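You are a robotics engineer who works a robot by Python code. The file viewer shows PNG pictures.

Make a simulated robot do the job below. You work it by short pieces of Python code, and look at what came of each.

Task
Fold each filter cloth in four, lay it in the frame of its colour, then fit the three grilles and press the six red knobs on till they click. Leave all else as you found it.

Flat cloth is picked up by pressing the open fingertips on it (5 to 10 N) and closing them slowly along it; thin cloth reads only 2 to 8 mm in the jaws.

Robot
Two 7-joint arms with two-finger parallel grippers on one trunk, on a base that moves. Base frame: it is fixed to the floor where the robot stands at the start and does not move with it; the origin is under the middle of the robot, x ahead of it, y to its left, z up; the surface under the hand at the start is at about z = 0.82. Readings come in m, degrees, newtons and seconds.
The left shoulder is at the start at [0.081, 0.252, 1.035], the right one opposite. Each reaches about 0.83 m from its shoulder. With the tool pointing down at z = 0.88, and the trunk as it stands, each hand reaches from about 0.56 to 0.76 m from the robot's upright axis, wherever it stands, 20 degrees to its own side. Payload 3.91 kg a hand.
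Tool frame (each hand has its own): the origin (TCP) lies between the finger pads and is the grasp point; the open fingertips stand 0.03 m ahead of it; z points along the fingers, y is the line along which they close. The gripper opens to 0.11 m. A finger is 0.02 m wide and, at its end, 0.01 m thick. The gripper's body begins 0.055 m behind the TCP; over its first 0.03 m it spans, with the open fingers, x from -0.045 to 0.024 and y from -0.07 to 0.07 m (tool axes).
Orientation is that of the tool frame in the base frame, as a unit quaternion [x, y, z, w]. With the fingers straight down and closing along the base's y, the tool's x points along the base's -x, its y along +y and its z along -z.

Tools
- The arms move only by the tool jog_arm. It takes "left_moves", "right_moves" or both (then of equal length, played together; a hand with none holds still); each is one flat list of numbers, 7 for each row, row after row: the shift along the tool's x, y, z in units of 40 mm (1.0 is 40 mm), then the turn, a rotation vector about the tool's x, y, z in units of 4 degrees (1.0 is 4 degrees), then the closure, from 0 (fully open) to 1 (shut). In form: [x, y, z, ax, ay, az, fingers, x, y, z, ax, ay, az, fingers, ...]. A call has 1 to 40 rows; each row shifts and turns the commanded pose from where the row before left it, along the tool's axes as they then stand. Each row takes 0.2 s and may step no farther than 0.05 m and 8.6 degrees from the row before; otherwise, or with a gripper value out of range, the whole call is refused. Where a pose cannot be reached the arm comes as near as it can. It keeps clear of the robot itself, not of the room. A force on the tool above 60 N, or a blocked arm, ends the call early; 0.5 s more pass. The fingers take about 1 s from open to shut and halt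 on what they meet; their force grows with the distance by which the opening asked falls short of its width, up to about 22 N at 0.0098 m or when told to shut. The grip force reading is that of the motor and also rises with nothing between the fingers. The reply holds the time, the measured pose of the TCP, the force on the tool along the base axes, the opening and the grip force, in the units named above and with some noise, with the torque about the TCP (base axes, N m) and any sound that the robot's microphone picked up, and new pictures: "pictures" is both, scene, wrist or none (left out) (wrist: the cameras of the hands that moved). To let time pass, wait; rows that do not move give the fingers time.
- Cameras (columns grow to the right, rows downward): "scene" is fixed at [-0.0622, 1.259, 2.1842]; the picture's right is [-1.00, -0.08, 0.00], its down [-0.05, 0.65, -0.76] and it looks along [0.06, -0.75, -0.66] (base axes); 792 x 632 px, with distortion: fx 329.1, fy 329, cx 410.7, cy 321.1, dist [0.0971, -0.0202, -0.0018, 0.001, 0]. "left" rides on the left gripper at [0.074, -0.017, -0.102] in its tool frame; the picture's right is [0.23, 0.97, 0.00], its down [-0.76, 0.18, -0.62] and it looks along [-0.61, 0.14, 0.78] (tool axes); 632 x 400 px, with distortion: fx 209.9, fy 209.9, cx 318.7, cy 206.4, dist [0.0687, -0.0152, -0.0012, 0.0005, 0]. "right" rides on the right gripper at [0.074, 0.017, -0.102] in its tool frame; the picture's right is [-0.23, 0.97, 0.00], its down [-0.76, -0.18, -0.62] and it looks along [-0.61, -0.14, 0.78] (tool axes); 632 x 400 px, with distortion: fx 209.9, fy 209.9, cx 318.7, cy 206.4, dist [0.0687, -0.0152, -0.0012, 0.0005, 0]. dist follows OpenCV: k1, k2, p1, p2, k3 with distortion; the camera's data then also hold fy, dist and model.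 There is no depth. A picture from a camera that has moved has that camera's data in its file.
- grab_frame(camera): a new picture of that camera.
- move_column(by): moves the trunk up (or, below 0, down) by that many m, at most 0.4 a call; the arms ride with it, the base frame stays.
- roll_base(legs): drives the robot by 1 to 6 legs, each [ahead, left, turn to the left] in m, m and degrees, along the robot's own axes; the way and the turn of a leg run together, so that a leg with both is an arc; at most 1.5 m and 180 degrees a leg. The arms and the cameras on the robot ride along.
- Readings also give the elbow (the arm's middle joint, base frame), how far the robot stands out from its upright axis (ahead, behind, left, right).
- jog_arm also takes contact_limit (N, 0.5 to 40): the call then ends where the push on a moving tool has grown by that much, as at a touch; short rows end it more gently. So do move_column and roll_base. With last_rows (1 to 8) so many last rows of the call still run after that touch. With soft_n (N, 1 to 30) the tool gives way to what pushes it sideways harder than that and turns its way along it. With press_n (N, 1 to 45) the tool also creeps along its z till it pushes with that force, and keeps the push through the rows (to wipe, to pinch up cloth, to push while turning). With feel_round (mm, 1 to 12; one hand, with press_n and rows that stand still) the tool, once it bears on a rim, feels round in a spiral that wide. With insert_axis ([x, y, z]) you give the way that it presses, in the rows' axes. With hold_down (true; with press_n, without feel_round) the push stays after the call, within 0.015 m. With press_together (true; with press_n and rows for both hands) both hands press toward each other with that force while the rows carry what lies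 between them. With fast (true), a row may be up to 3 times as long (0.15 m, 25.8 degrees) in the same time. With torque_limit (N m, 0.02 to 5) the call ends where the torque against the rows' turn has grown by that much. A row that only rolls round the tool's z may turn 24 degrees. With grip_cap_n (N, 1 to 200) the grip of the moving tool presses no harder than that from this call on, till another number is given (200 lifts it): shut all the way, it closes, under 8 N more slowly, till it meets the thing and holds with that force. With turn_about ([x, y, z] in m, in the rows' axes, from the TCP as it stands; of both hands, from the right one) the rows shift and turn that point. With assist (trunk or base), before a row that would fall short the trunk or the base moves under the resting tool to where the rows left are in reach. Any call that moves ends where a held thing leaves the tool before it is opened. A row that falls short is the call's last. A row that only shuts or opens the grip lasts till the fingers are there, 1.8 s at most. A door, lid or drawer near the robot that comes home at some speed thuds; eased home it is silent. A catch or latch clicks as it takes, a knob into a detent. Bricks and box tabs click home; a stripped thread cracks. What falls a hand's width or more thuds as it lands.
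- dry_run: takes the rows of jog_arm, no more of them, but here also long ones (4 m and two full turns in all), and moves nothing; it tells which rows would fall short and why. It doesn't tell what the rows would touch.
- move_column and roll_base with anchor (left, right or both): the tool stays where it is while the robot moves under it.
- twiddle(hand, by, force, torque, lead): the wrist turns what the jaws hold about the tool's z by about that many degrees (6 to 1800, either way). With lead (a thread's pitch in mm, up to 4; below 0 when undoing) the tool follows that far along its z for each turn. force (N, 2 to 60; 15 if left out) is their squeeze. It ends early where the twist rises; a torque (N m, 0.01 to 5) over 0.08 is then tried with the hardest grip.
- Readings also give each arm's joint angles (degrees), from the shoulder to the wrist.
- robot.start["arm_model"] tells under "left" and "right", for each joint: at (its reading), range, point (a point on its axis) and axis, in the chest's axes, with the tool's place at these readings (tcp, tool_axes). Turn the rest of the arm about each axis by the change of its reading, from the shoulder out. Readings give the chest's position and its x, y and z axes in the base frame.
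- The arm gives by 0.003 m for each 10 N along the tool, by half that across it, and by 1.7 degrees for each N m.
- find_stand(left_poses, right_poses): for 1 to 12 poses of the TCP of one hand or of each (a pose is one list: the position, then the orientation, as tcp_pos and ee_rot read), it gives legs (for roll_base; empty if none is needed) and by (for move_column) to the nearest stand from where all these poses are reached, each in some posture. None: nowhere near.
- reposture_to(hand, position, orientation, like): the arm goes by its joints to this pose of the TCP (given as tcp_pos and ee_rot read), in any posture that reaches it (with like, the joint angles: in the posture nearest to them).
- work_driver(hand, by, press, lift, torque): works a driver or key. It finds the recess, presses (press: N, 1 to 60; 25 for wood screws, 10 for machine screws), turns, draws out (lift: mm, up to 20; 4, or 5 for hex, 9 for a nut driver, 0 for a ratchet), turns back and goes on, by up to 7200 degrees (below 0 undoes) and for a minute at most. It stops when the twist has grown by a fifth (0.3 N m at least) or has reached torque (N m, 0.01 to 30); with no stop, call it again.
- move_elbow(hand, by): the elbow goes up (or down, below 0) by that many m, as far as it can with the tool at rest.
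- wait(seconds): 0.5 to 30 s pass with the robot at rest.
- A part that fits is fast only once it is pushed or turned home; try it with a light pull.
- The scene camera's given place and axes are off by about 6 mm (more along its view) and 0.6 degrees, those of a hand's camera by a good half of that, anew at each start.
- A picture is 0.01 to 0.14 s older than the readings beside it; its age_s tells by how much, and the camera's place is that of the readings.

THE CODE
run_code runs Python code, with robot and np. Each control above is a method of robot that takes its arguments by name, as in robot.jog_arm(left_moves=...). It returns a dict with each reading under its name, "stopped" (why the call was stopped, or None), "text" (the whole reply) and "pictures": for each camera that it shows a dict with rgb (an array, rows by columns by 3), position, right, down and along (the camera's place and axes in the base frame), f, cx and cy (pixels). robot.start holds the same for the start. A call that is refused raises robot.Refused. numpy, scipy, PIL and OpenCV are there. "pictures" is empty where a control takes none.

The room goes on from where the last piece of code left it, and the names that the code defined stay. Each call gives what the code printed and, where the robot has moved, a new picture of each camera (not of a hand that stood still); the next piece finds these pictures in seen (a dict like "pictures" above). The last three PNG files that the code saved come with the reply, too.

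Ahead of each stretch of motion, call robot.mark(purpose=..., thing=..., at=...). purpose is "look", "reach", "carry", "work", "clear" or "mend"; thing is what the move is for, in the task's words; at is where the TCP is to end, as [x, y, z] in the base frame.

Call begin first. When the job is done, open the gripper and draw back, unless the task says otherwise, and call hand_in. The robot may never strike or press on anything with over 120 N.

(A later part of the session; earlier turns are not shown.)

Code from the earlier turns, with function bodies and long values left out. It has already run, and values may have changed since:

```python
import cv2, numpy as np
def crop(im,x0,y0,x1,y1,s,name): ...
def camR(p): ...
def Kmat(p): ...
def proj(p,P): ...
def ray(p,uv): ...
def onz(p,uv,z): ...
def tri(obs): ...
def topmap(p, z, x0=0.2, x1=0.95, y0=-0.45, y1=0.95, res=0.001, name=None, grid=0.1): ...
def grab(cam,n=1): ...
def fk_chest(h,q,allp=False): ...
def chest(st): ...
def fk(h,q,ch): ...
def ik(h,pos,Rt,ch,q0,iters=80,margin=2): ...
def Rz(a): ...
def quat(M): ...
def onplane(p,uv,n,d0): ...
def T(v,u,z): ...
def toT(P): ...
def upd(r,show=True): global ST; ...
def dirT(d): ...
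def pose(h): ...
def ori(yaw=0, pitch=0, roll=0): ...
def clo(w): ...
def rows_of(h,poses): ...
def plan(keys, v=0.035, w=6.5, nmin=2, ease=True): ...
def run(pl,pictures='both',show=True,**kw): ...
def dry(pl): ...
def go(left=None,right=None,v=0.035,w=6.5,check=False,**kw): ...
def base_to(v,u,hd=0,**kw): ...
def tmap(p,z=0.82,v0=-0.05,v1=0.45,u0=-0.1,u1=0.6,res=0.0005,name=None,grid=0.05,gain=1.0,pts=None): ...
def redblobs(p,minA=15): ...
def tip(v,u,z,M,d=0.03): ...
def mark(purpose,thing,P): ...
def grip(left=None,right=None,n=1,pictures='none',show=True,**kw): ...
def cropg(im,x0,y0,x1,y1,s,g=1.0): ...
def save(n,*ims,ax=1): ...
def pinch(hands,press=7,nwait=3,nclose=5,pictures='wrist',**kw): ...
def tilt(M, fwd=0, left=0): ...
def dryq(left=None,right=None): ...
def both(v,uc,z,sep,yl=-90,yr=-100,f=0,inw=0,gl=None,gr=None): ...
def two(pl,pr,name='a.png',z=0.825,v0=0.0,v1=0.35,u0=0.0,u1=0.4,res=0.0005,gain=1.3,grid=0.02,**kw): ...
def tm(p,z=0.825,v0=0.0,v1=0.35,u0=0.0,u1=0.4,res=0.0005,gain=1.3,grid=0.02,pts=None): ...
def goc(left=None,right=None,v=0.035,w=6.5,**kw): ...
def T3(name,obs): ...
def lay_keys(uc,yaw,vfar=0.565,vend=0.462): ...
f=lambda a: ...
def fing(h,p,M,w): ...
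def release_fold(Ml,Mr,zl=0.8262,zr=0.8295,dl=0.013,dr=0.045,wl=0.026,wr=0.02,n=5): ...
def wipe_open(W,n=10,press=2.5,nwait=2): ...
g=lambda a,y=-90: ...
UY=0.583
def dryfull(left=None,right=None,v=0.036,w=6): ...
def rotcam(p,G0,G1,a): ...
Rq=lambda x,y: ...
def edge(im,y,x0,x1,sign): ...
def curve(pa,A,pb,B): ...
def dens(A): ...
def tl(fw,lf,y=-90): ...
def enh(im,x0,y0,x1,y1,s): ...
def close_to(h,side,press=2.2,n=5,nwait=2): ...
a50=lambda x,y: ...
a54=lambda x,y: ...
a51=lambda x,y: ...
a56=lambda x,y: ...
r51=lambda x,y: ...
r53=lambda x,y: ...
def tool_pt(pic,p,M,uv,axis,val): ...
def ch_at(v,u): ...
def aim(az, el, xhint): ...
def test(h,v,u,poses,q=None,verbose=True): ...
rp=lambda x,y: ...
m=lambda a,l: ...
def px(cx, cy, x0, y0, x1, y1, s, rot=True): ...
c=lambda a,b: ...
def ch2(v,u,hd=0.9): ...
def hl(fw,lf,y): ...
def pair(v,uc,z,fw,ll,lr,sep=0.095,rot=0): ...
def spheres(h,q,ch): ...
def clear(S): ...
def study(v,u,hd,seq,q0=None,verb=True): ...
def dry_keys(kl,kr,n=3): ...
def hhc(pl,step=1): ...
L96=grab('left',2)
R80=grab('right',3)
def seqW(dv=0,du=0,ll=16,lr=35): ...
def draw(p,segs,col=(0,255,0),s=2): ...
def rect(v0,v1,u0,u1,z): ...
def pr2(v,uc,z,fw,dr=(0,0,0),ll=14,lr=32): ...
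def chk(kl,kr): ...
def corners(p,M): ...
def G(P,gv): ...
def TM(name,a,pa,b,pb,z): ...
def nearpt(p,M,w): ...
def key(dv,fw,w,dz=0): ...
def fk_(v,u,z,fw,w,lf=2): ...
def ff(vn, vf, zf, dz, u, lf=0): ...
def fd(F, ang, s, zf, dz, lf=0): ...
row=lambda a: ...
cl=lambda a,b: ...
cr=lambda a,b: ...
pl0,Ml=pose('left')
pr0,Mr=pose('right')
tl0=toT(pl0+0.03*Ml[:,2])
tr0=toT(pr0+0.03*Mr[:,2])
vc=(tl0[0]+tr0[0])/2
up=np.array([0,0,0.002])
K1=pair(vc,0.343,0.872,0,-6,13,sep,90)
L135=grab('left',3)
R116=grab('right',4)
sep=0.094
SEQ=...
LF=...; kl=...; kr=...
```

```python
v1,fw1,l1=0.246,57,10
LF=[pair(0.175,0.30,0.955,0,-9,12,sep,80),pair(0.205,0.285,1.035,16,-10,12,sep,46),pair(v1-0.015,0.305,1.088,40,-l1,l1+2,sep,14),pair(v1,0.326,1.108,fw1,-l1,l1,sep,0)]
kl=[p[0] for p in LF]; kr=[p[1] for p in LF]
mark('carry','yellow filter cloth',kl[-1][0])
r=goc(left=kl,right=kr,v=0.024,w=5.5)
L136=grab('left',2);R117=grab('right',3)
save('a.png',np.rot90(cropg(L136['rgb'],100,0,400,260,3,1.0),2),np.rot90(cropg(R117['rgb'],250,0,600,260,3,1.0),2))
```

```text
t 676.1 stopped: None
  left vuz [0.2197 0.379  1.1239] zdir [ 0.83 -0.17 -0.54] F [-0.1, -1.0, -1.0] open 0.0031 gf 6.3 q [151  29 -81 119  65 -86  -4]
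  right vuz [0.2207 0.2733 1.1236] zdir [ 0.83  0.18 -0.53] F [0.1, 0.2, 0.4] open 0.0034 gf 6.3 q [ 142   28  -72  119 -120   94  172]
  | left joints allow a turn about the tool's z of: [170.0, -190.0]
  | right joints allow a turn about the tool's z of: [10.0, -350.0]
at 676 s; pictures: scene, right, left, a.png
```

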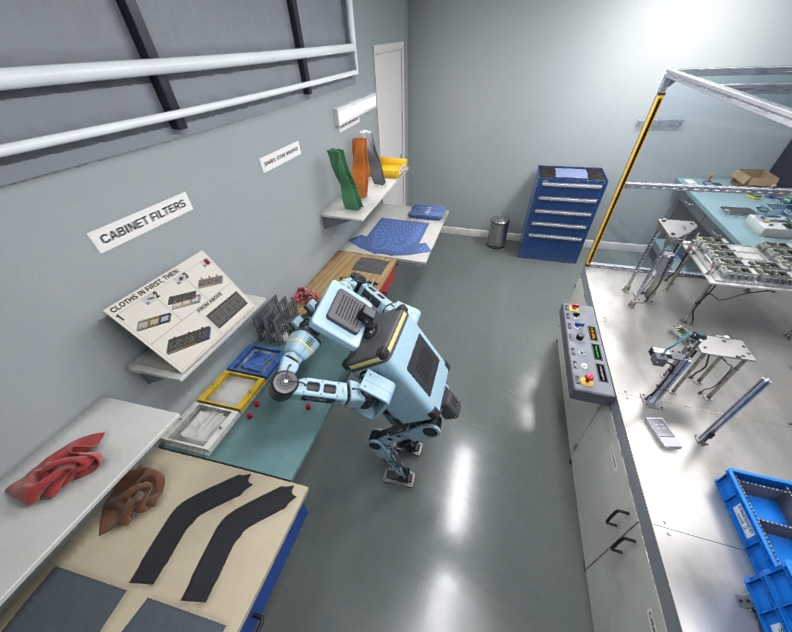

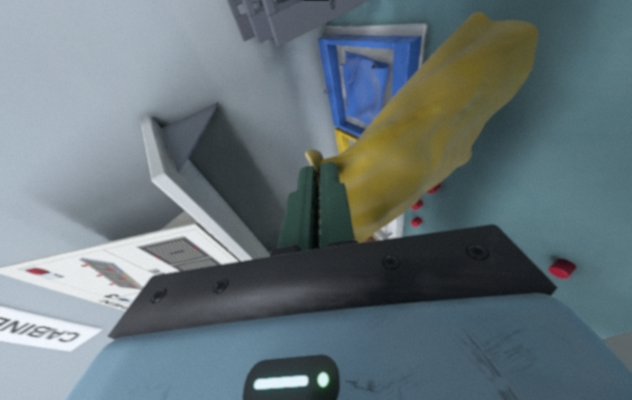

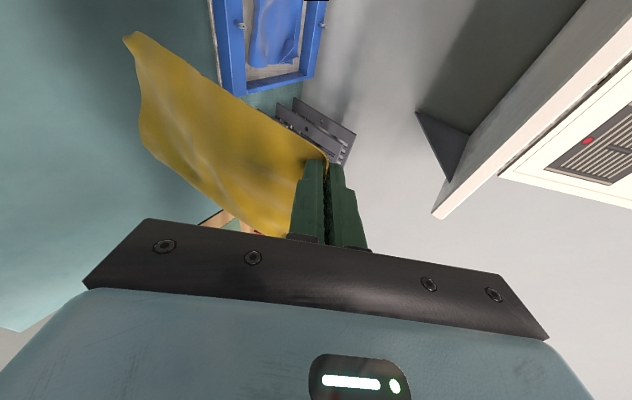

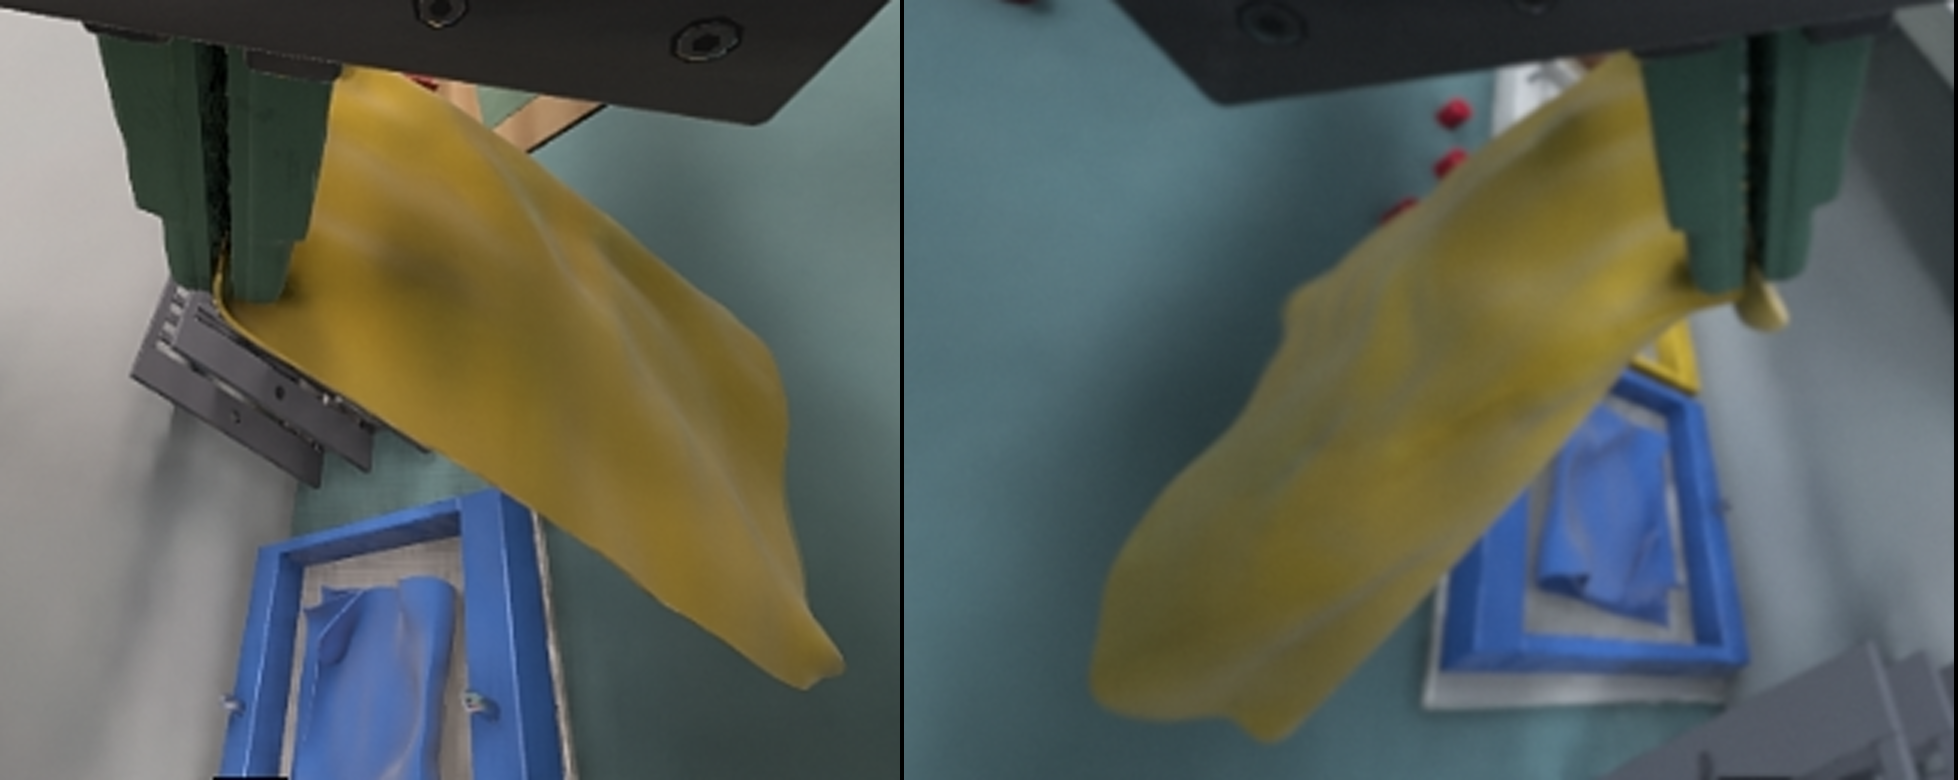

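```python
upd(robot.wait(seconds=0.8))
L136=grab('left',4);R117=grab('right',6); S11=grab('scene',5)
save('a.png',np.rot90(cropg(L136['rgb'],100,0,400,260,3.2,1.1),2),np.rot90(cropg(R117['rgb'],280,0,570,260,3.2,1.1),2))
save('b.png',np.rot90(cropg(L136['rgb'],270,120,360,200,10,1.3),2),np.rot90(cropg(L136['rgb'],110,15,200,95,10,1.3),2))
uv=proj(S11,T(0.246,0.326,1.0)); print(uv)
save('c.png',cropg(S11['rgb'],int(uv[0])-40,int(uv[1])-45,int(uv[0])+40,int(uv[1])+45,9,1.0))
```

```text
t 677.8 stopped: None
  left vuz [0.2197 0.379  1.124 ] zdir [ 0.83 -0.17 -0.54] F [-0.1, -1.0, -1.1] open 0.0031 gf 6.8 q [151  29 -81 119  65 -86  -4]
  right vuz [0.2209 0.2732 1.1233] zdir [ 0.82  0.18 -0.54] F [0.3, 0.3, 0.3] open 0.0034 gf 5.5 q [ 142   28  -72  119 -120   94  172]
[302.8151 337.6927]
at 678 s; pictures: scene, a.png, b.png, c.png
```

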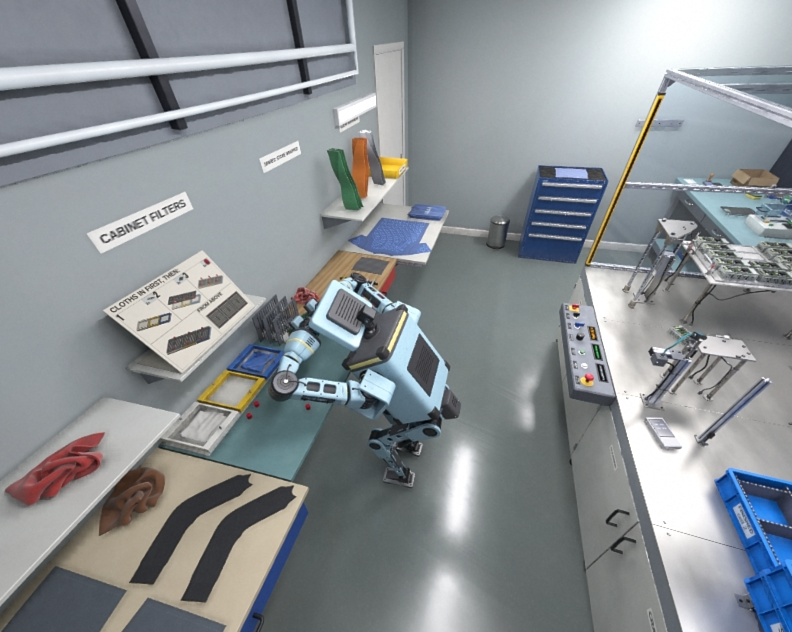

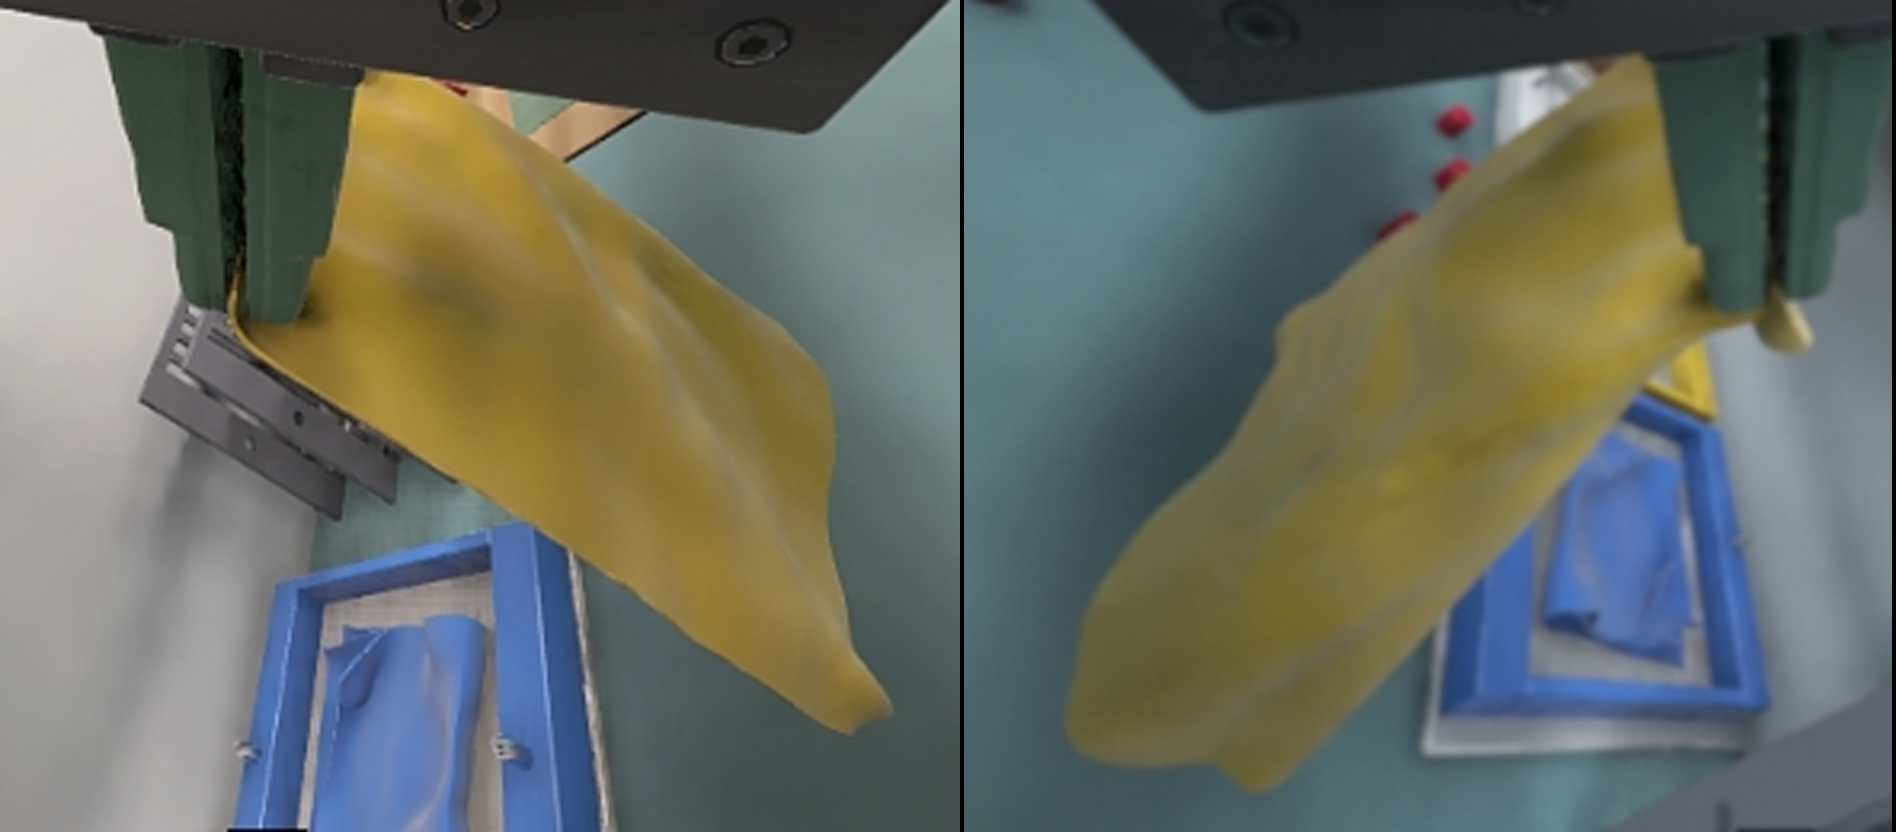

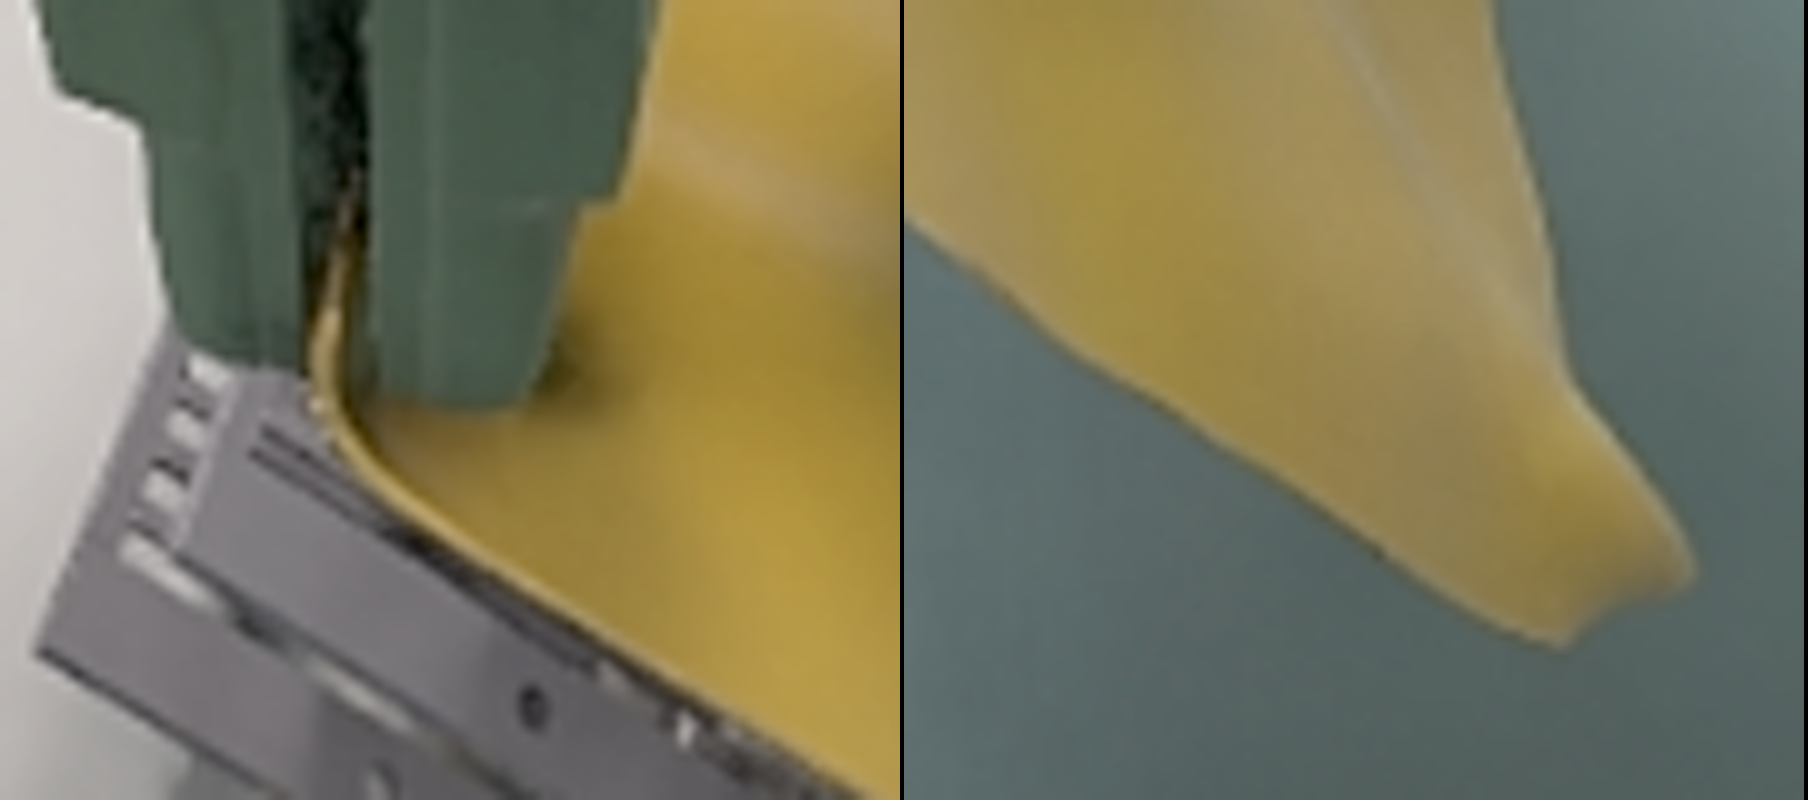

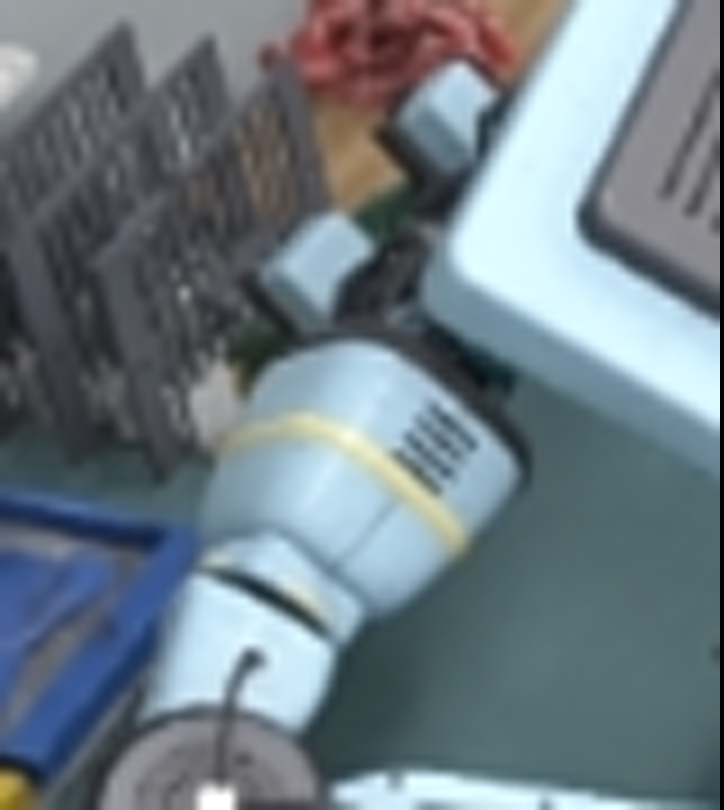

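```python
cl=lambda a,b: px(a,b,100,0,400,260,3.2); cr=lambda a,b: px(a-964,b,280,0,570,260,3.2)
for nm,a,b in[('open corner a',(850,733),(1283,325)),('open corner b',(890,708),(1283,325)),('spine a',(828,385),(1075,735)),('spine b',(828,385),(1260,790)),('spine c',(785,325),(1260,790)),('mid',(830,540),(1130,530))]:
    T3(nm,[(L136,cl(*a)),(R117,cr(*b))])
for h in('left','right'): p,M=pose(h); print(toT(p+0.03*M[:,2]))
save('a.png',np.rot90(cropg(L96['rgb'],100,0,400,260,3.2,1.0),2),np.rot90(cropg(R80['rgb'],280,0,570,260,3.2,1.0),2))
```

```text
open corner a [0.2431 0.3917 0.9013] [[np.float64(-7.4), np.float64(-0.7)], [np.float64(-4.6), np.float64(-0.4)]]
open corner b [0.2362 0.3871 0.9047] [[np.float64(0.6), np.float64(0.1)], [np.float64(0.4), np.float64(0.0)]]
spine a [0.2353 0.2727 0.8664] [[np.float64(5.0), np.float64(-0.4)], [np.float64(7.5), np.float64(-0.5)]]
spine b [0.2596 0.2613 0.8694] [[np.float64(29.3), np.float64(2.6)], [np.float64(37.2), np.float64(2.1)]]
spine c [0.2511 0.2529 0.8952] [[np.float64(23.9), np.float64(0.7)], [np.float64(34.5), np.float64(0.3)]]
mid [0.2406 0.3285 0.8657] [[np.float64(-9.7), np.float64(0.5)], [np.float64(-10.5), np.float64(0.4)]]
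[0.2444 0.3739 1.1079]
[0.2456 0.2786 1.1072]
at 678 s; pictures: a.png
```

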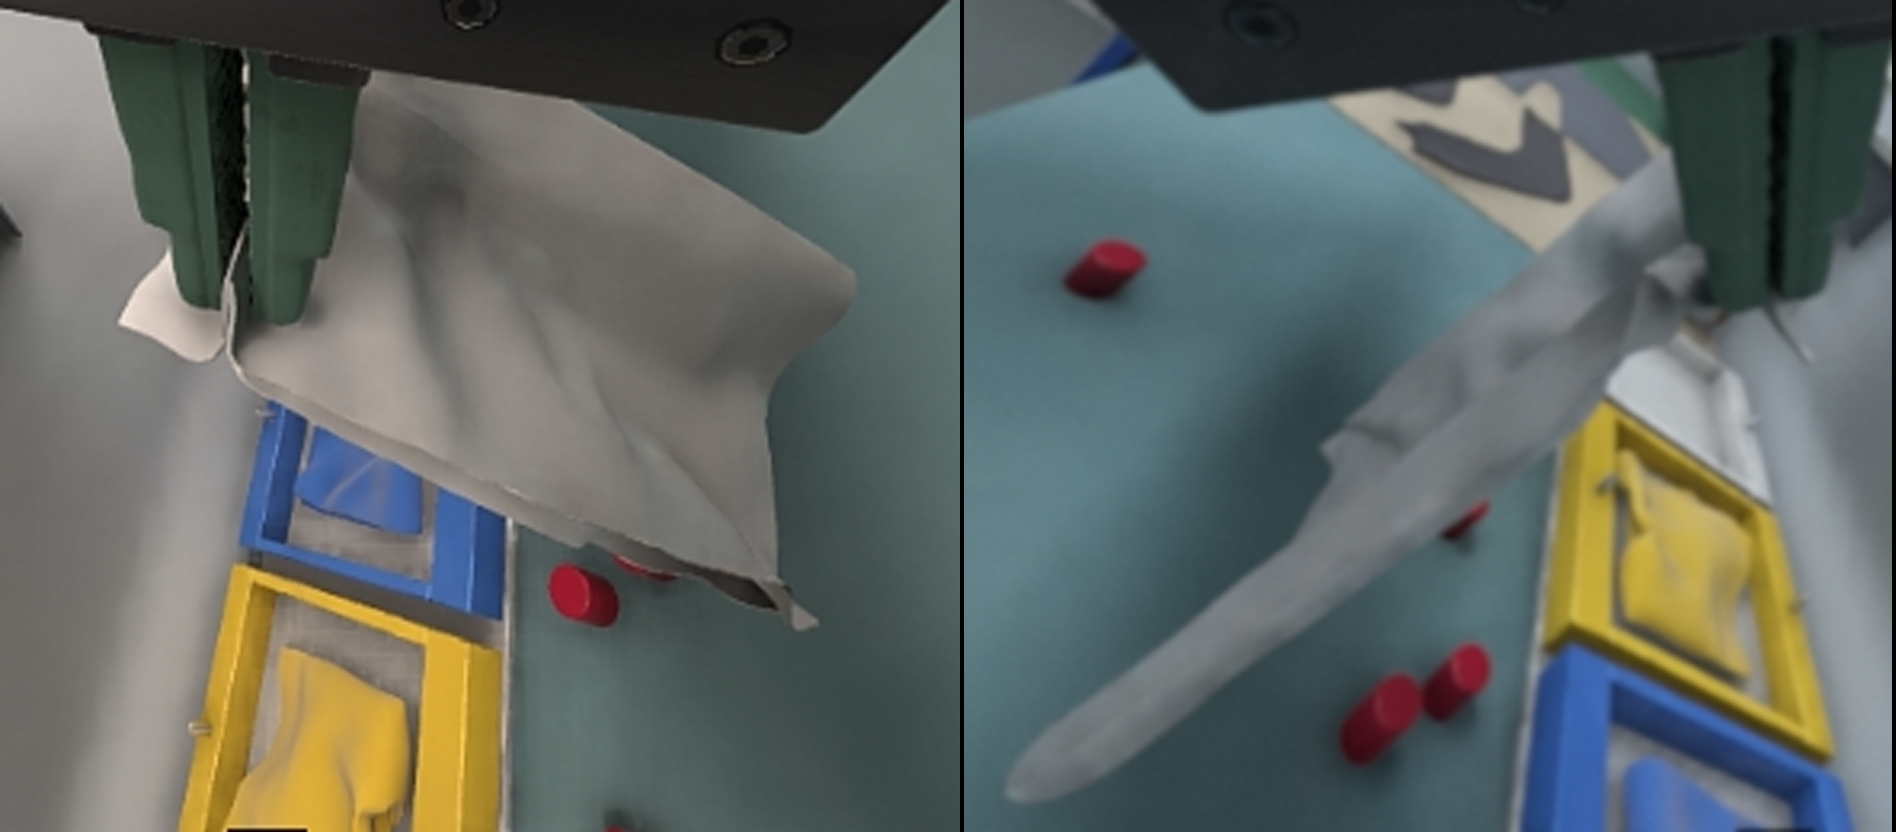

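```python
def over(p,lines,box,s,g=1.2):
    im=cropg(p['rgb'],*box,s,g).copy()
    for L,col in lines:
        uv=np.array([proj(p,T(*x)) for x in L]); uv=((uv-box[:2]+0.5)*s).astype(np.int32)
        cv2.polylines(im,[uv],False,col,1,cv2.LINE_AA)
    return np.rot90(im,2)
zz=np.linspace(1.1,0.888,12)
Ls=[([(0.247,0.265,z) for z in zz]+[(0.247,u,0.888) for u in np.linspace(0.265,0.392,8)]+[(0.247,0.392,z) for z in zz[::-1]],(255,0,0))]
save('a.png',over(L136,Ls,np.array([100,0,400,260]),3),over(R117,Ls,np.array([280,0,570,260]),3))
im=R117['rgb'][0:200,400:560].astype(np.float32); g_=im[...,0]+im[...,1]; g_=cv2.resize(g_,None,fx=5,fy=5,interpolation=cv2.INTER_CUBIC)
e=np.clip((g_-cv2.GaussianBlur(g_,(0,0),30))*5+128,0,255).astype(np.uint8)
im=L136['rgb'][10:200,110:340].astype(np.float32); g_=im[...,0]+im[...,1]; g_=cv2.resize(g_,None,fx=5,fy=5,interpolation=cv2.INTER_CUBIC)
e2=np.clip((g_-cv2.GaussianBlur(g_,(0,0),30))*5+128,0,255).astype(np.uint8)
save('b.png',np.rot90(np.dstack([e2]*3),2),np.rot90(np.dstack([e]*3),2))
```

```text
at 678 s; pictures: a.png, b.png
```

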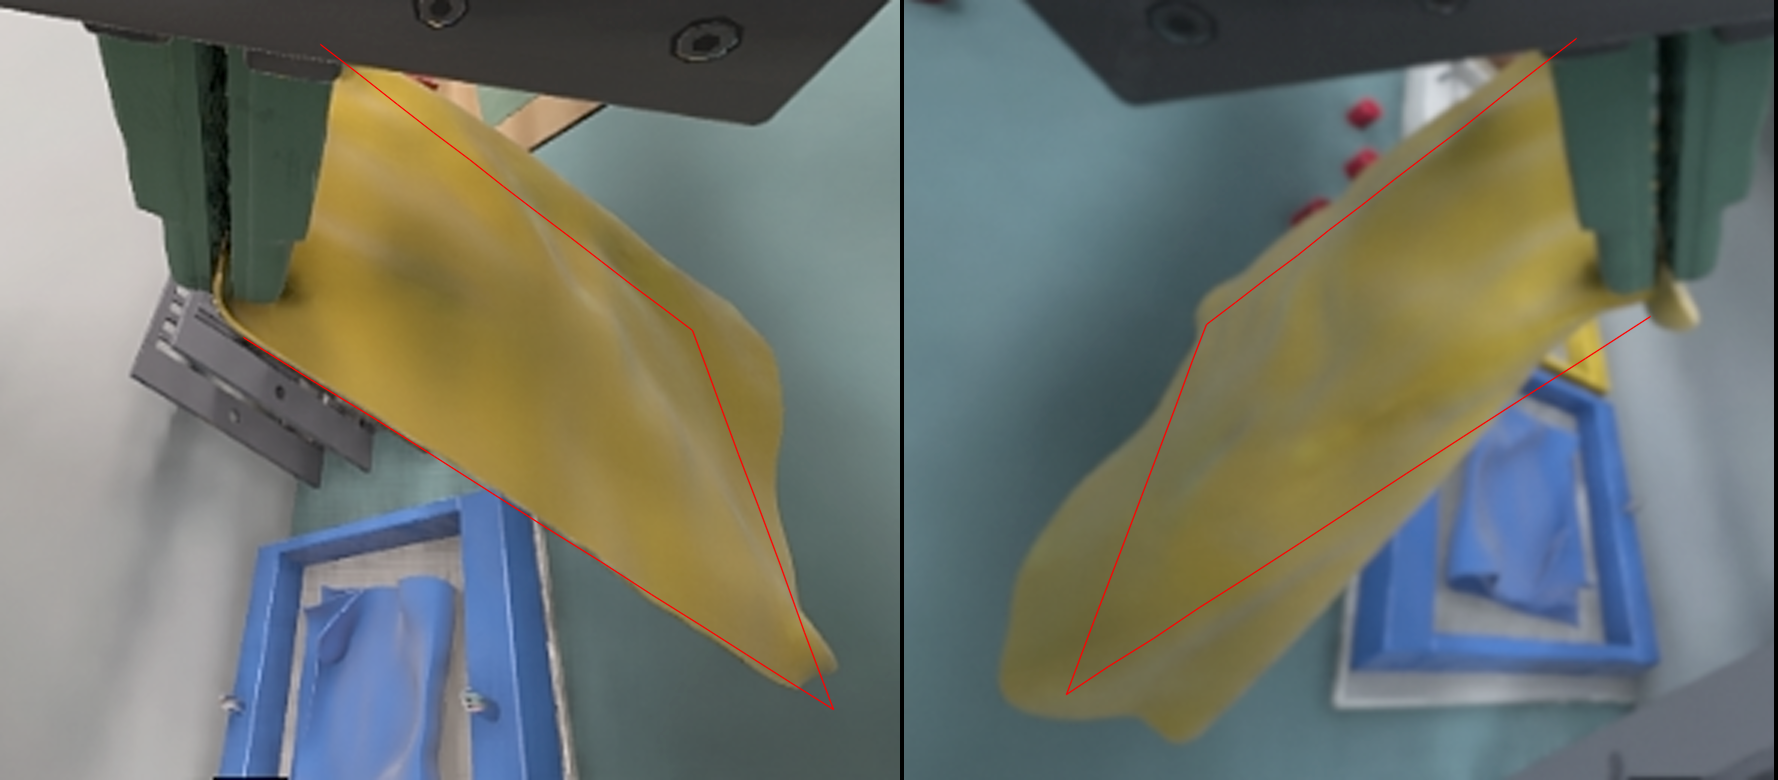

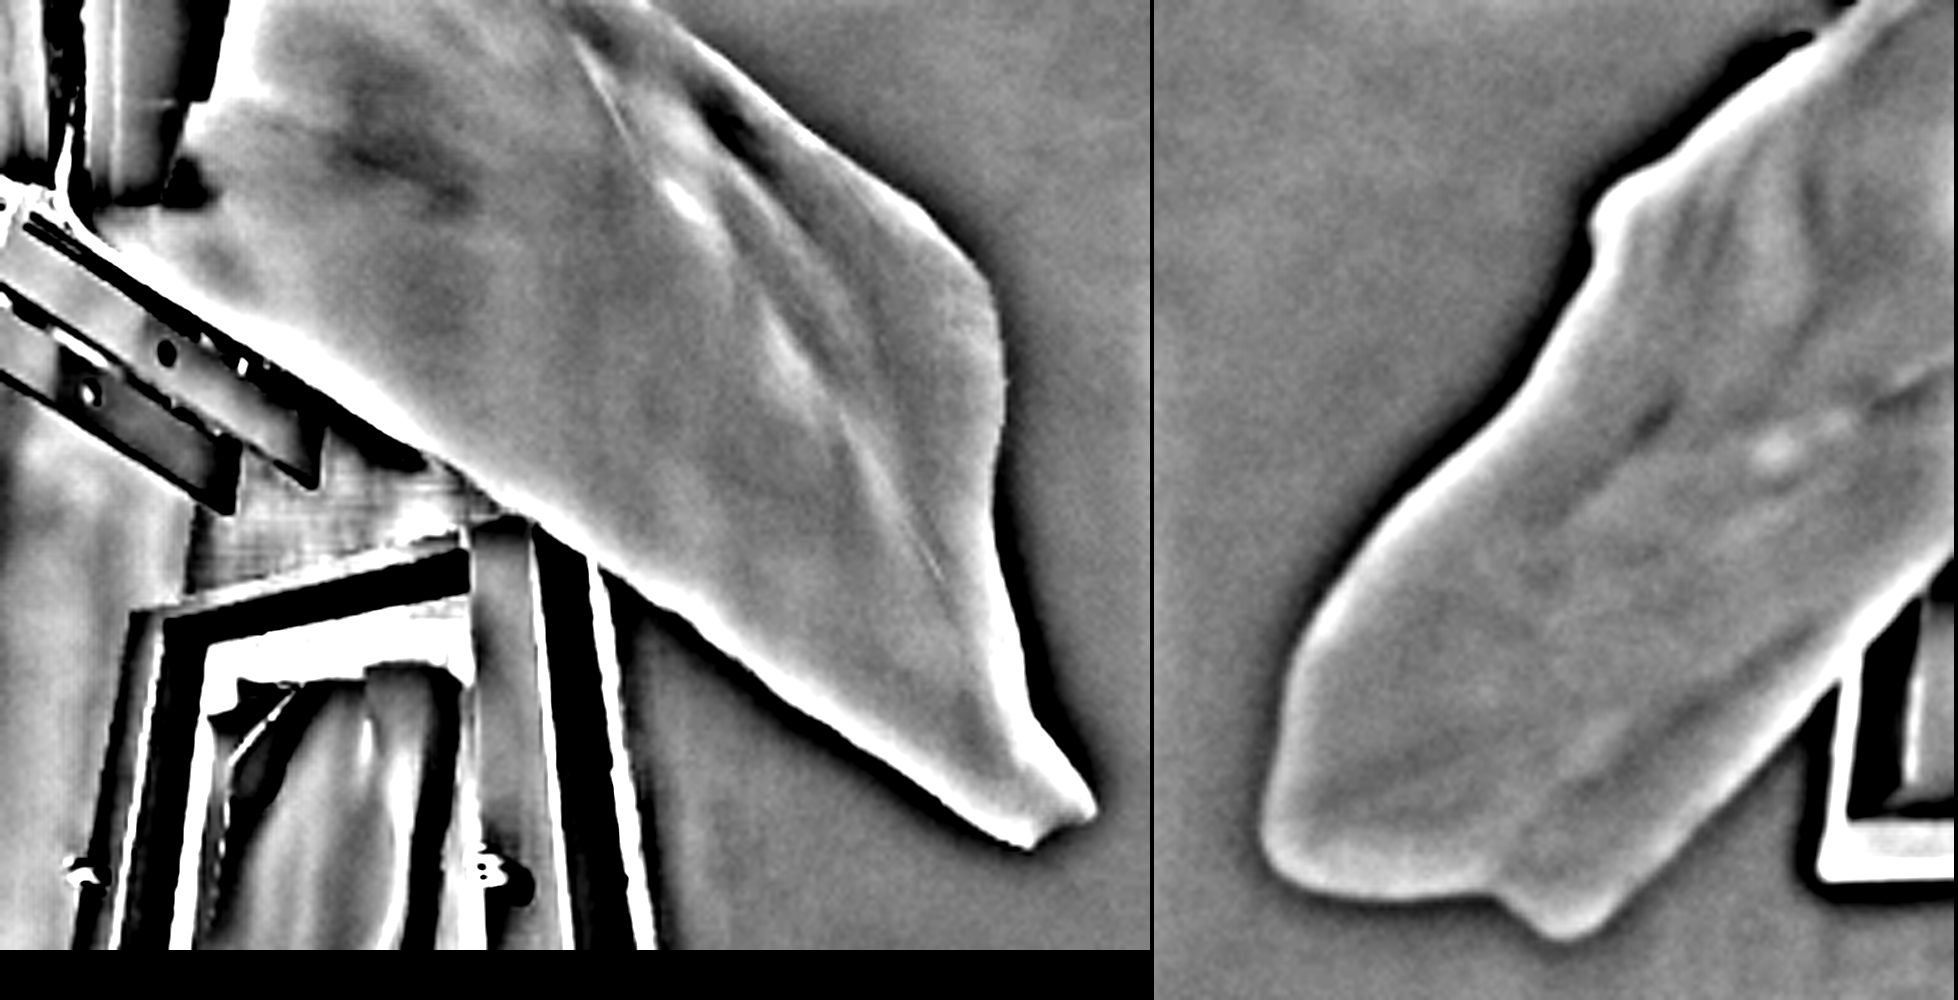

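```python
K=[pair(0.235,0.315,1.118,28,-11,12,sep,0),pair(0.215,0.30,1.125,-4,-14,14,sep,0)]
kl=[p[0] for p in K]; kr=[p[1] for p in K]
print(chk(kl,kr),dryfull(left=kl,right=kr,v=0.02,w=5.5))
mark('mend','yellow filter cloth, slipped lower layer',kl[-1][0])
r=goc(left=kl,right=kr,v=0.02,w=5.5)
upd(robot.wait(seconds=0.6),False)
L137=grab('left',3);R118=grab('right',5); S11=grab('scene',5)
save('a.png',np.rot90(cropg(L137['rgb'],220,0,440,250,4,1.1),2),np.rot90(cropg(R118['rgb'],200,0,440,250,4,1.1),2))
uv=proj(S11,T(0.215,0.30,1.0)); print(uv)
save('c.png',cropg(S11['rgb'],int(uv[0])-40,int(uv[1])-45,int(uv[0])+40,int(uv[1])+45,9,1.0))
```

```text
((0.095, 'shelf9'), (0.105, 'shelf10'), 0.04) (13, "right hand would fall short: row 3, 4, 5, 6, 7, 8, 9, 10, 11, 12 (row 3: the arm would meet the robot's body; short by 0.003 m and 3.0 degrees; another posture of the arm reaches the last pose; with assist the robot looks for a pl")
Traceback (most recent call last):
  File "code280", line 5, in <module>
    r=goc(left=kl,right=kr,v=0.02,w=5.5)
  File "code45", line 7, in goc
    if not t.startswith('every'): raise RuntimeError(t)
                                  ^^^^^^^^^^^^^^^^^^^^^
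RuntimeError: right hand would fall short: row 3, 4, 5, 6, 7, 8, 9, 10, 11, 12 (row 3: the arm would meet the robot's body; short by 0.003 m and 3.0 degrees; another posture of the arm reaches the last pose; with assist the robot looks for a place from which the rows are in reach)
at 678 s; pictures: scene
```

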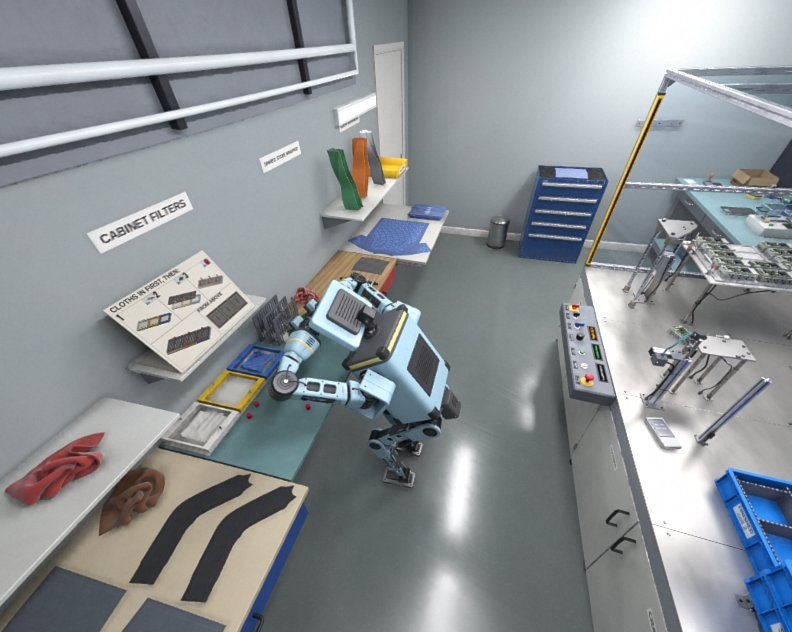

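```python
for va,vb,zb,l in[(0.26,0.235,1.115,15),(0.27,0.25,1.115,18),(0.28,0.26,1.11,20)]:
    K=[pair(va,0.32,1.105,32,-13,13,sep,0),pair(vb,0.31,zb,-3,-l,l,sep,0)]
    kl=[p[0] for p in K]; kr=[p[1] for p in K]
    t=dryfull(left=kl,right=kr,v=0.02,w=5.5); print(va,vb,chk(kl,kr),t[1][:120])
    if t[1].startswith('every'): break
if t[1].startswith('every'):
    mark('mend','yellow filter cloth, slipped lower layer',kl[-1][0])
    r=goc(left=kl,right=kr,v=0.02,w=5.5)
    upd(robot.wait(seconds=0.6),False)
    L137=grab('left',3);R118=grab('right',5); S11=grab('scene',5)
    save('a.png',np.rot90(cropg(L137['rgb'],220,0,440,250,4,1.1),2),np.rot90(cropg(R118['rgb'],200,0,440,250,4,1.1),2))
    uv=proj(S11,T(0.235,0.30,1.0)); print(uv)
    save('c.png',cropg(S11['rgb'],int(uv[0])-40,int(uv[1])-45,int(uv[0])+40,int(uv[1])+45,9,1.0))
```

```text
0.26 0.235 ((0.077, 'shelf9'), (0.085, 'shelf10'), 0.041) every row is in reach
t 680.9 stopped: None
  left vuz [0.2371 0.3651 1.1442] zdir [-0.05 -0.26 -0.96] F [-0.1, -1.1, -0.8] open 0.0031 gf 6.2 q [ 147   13  -73   65  114 -107  -27]
  right vuz [0.2358 0.2554 1.1446] zdir [-0.05  0.26 -0.96] F [0.3, 0.1, 0.3] open 0.0031 gf 5.9 q [150  19 -78  69 -62 106 152]
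  | left joints allow a turn about the tool's z of: [140.0, -210.0]
  | right joints allow a turn about the tool's z of: [20.0, -320.0]
[307.3286 334.745 ]
at 682 s; pictures: scene, right, left, a.png, c.png
```

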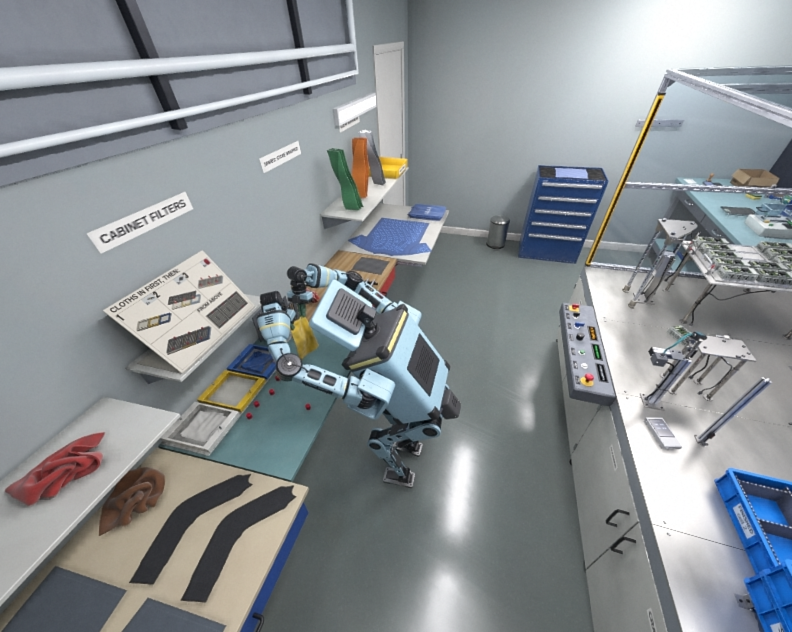

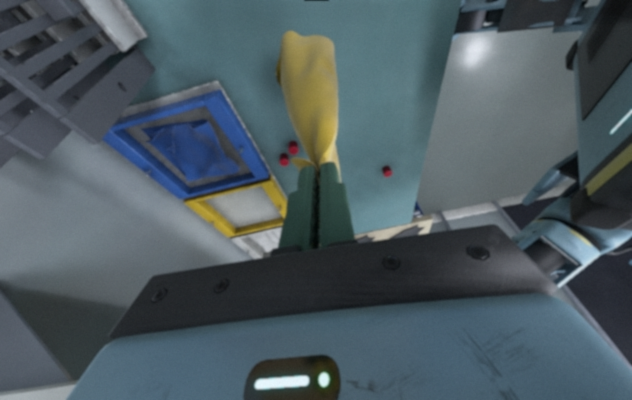

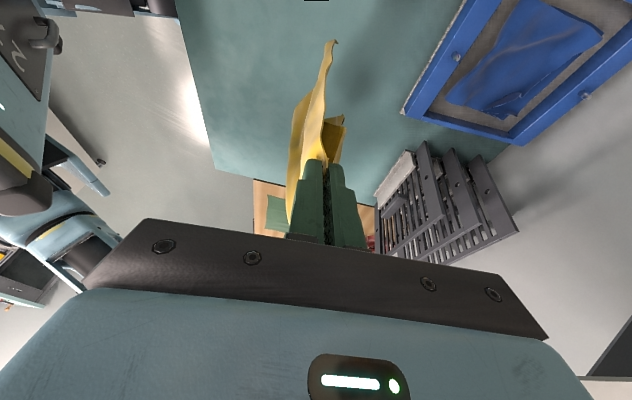

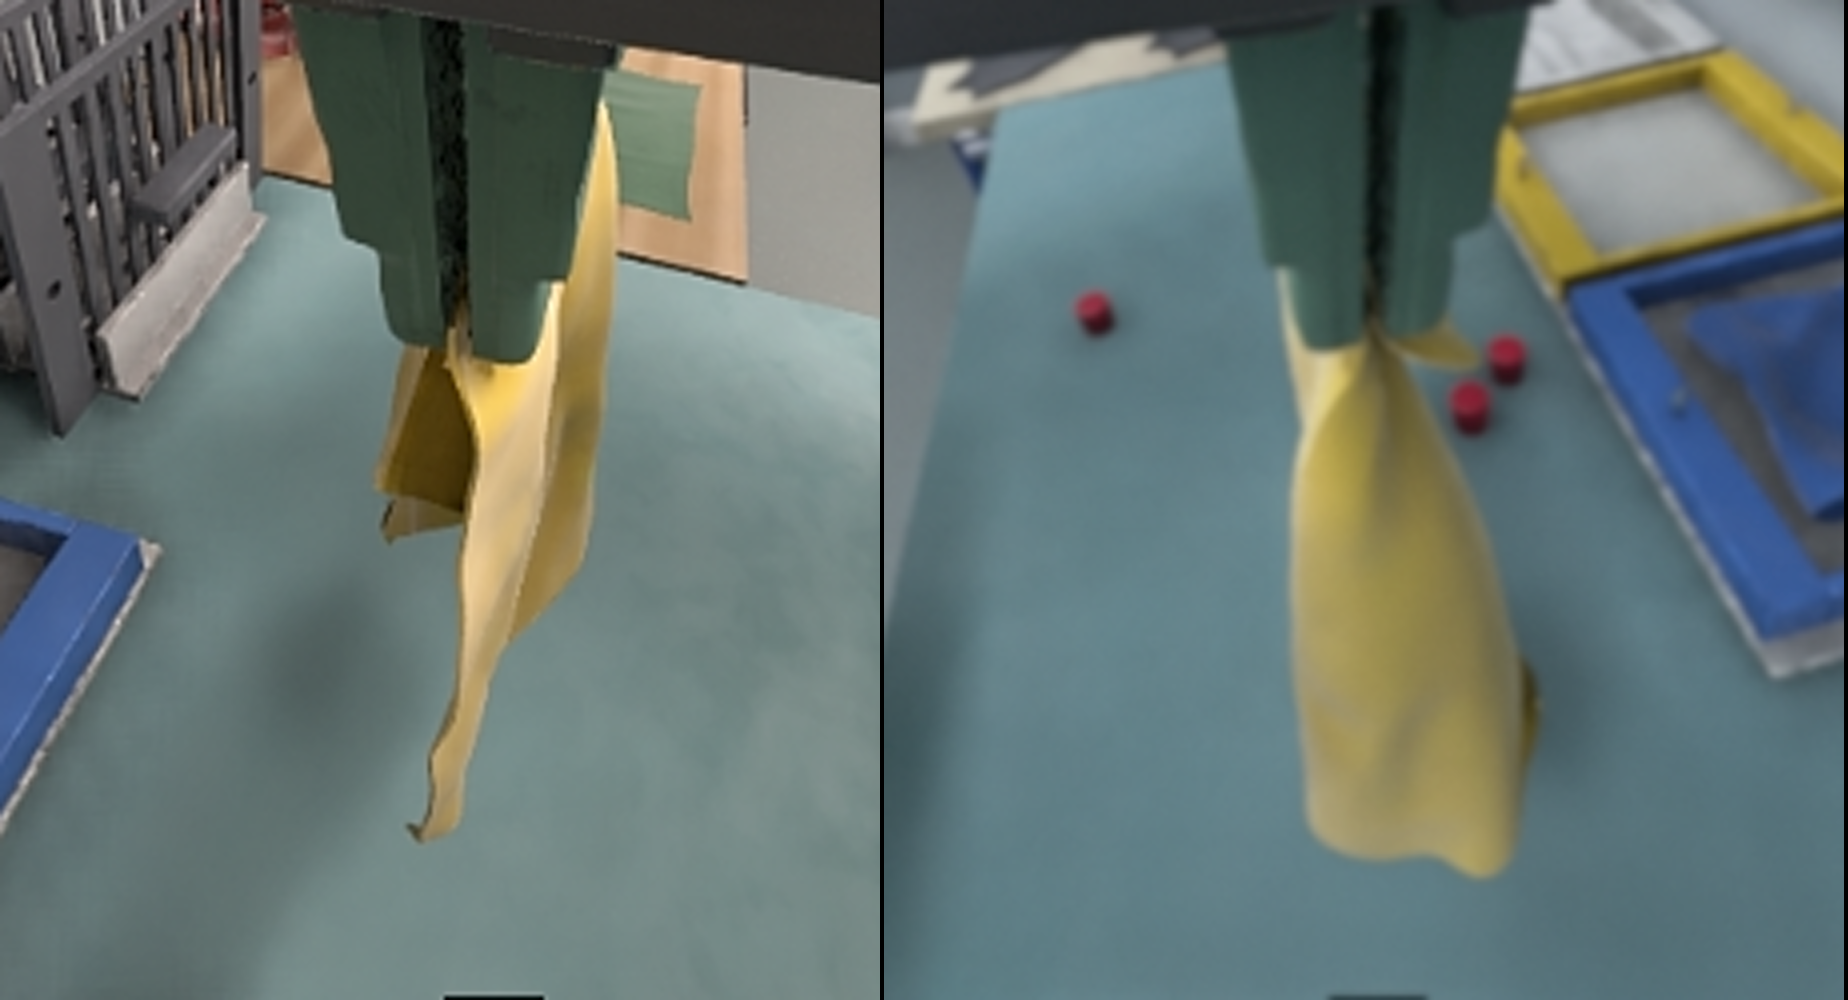

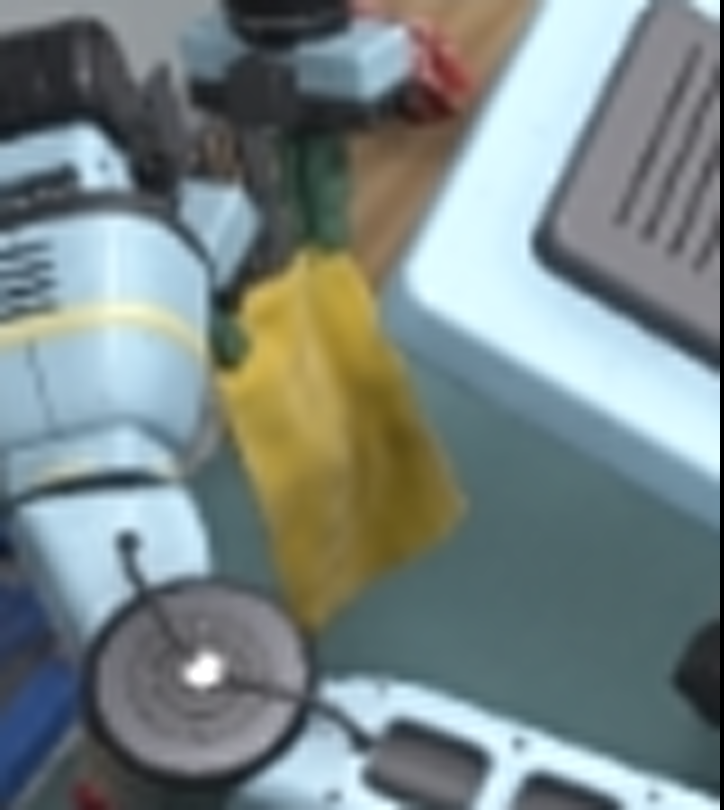

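```python
cl=lambda a,b: px(a,b,220,0,440,250,4); cr=lambda a,b: px(a-884,b,200,0,440,250,4)
Mp=pose('right')[0]+0.03*pose('right')[1][:,2]
for nm,a in[('D',(378,488)),('B',(388,540))]:
    for z in(1.04,1.02,1.0,0.98,0.94,0.90,0.87,0.85):
        X=onz(L137,cl(*a),z)[0]; uv=proj(R118,X); print(nm,toT(X).round(3),'dist',round(float(np.linalg.norm(X-Mp)),3),'in right crop',(884+(440-uv[0])*4).round(),((250-uv[1])*4).round())
save('a.png',np.rot90(cropg(L137['rgb'],310,100,360,175,14,1.5),2),np.rot90(cropg(R118['rgb'],265,25,345,110,12,1.3),2))
```

```text
D [0.255 0.353 1.04 ] dist 0.119 in right crop 1393.0 253.0
D [0.258 0.341 1.02 ] dist 0.125 in right crop 1418.0 320.0
D [0.262 0.329 1.   ] dist 0.135 in right crop 1442.0 387.0
D [0.265 0.317 0.98 ] dist 0.149 in right crop 1466.0 453.0
D [0.272 0.292 0.94 ] dist 0.182 in right crop 1514.0 582.0
D [0.279 0.268 0.9  ] dist 0.22 in right crop 1561.0 710.0
D [0.284 0.25  0.87 ] dist 0.25 in right crop 1595.0 804.0
D [0.287 0.238 0.85 ] dist 0.272 in right crop 1618.0 867.0
B [0.249 0.364 1.04 ] dist 0.127 in right crop 1366.0 235.0
B [0.251 0.353 1.02 ] dist 0.132 in right crop 1388.0 298.0
B [0.254 0.342 1.   ] dist 0.141 in right crop 1409.0 361.0
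B [0.257 0.332 0.98 ] dist 0.153 in right crop 1429.0 421.0
B [0.262 0.31  0.94 ] dist 0.183 in right crop 1469.0 540.0
B [0.268 0.288 0.9  ] dist 0.219 in right crop 1508.0 656.0
B [0.272 0.272 0.87 ] dist 0.248 in right crop 1536.0 740.0
B [0.275 0.261 0.85 ] dist 0.268 in right crop 1555.0 796.0
at 682 s; pictures: a.png
```

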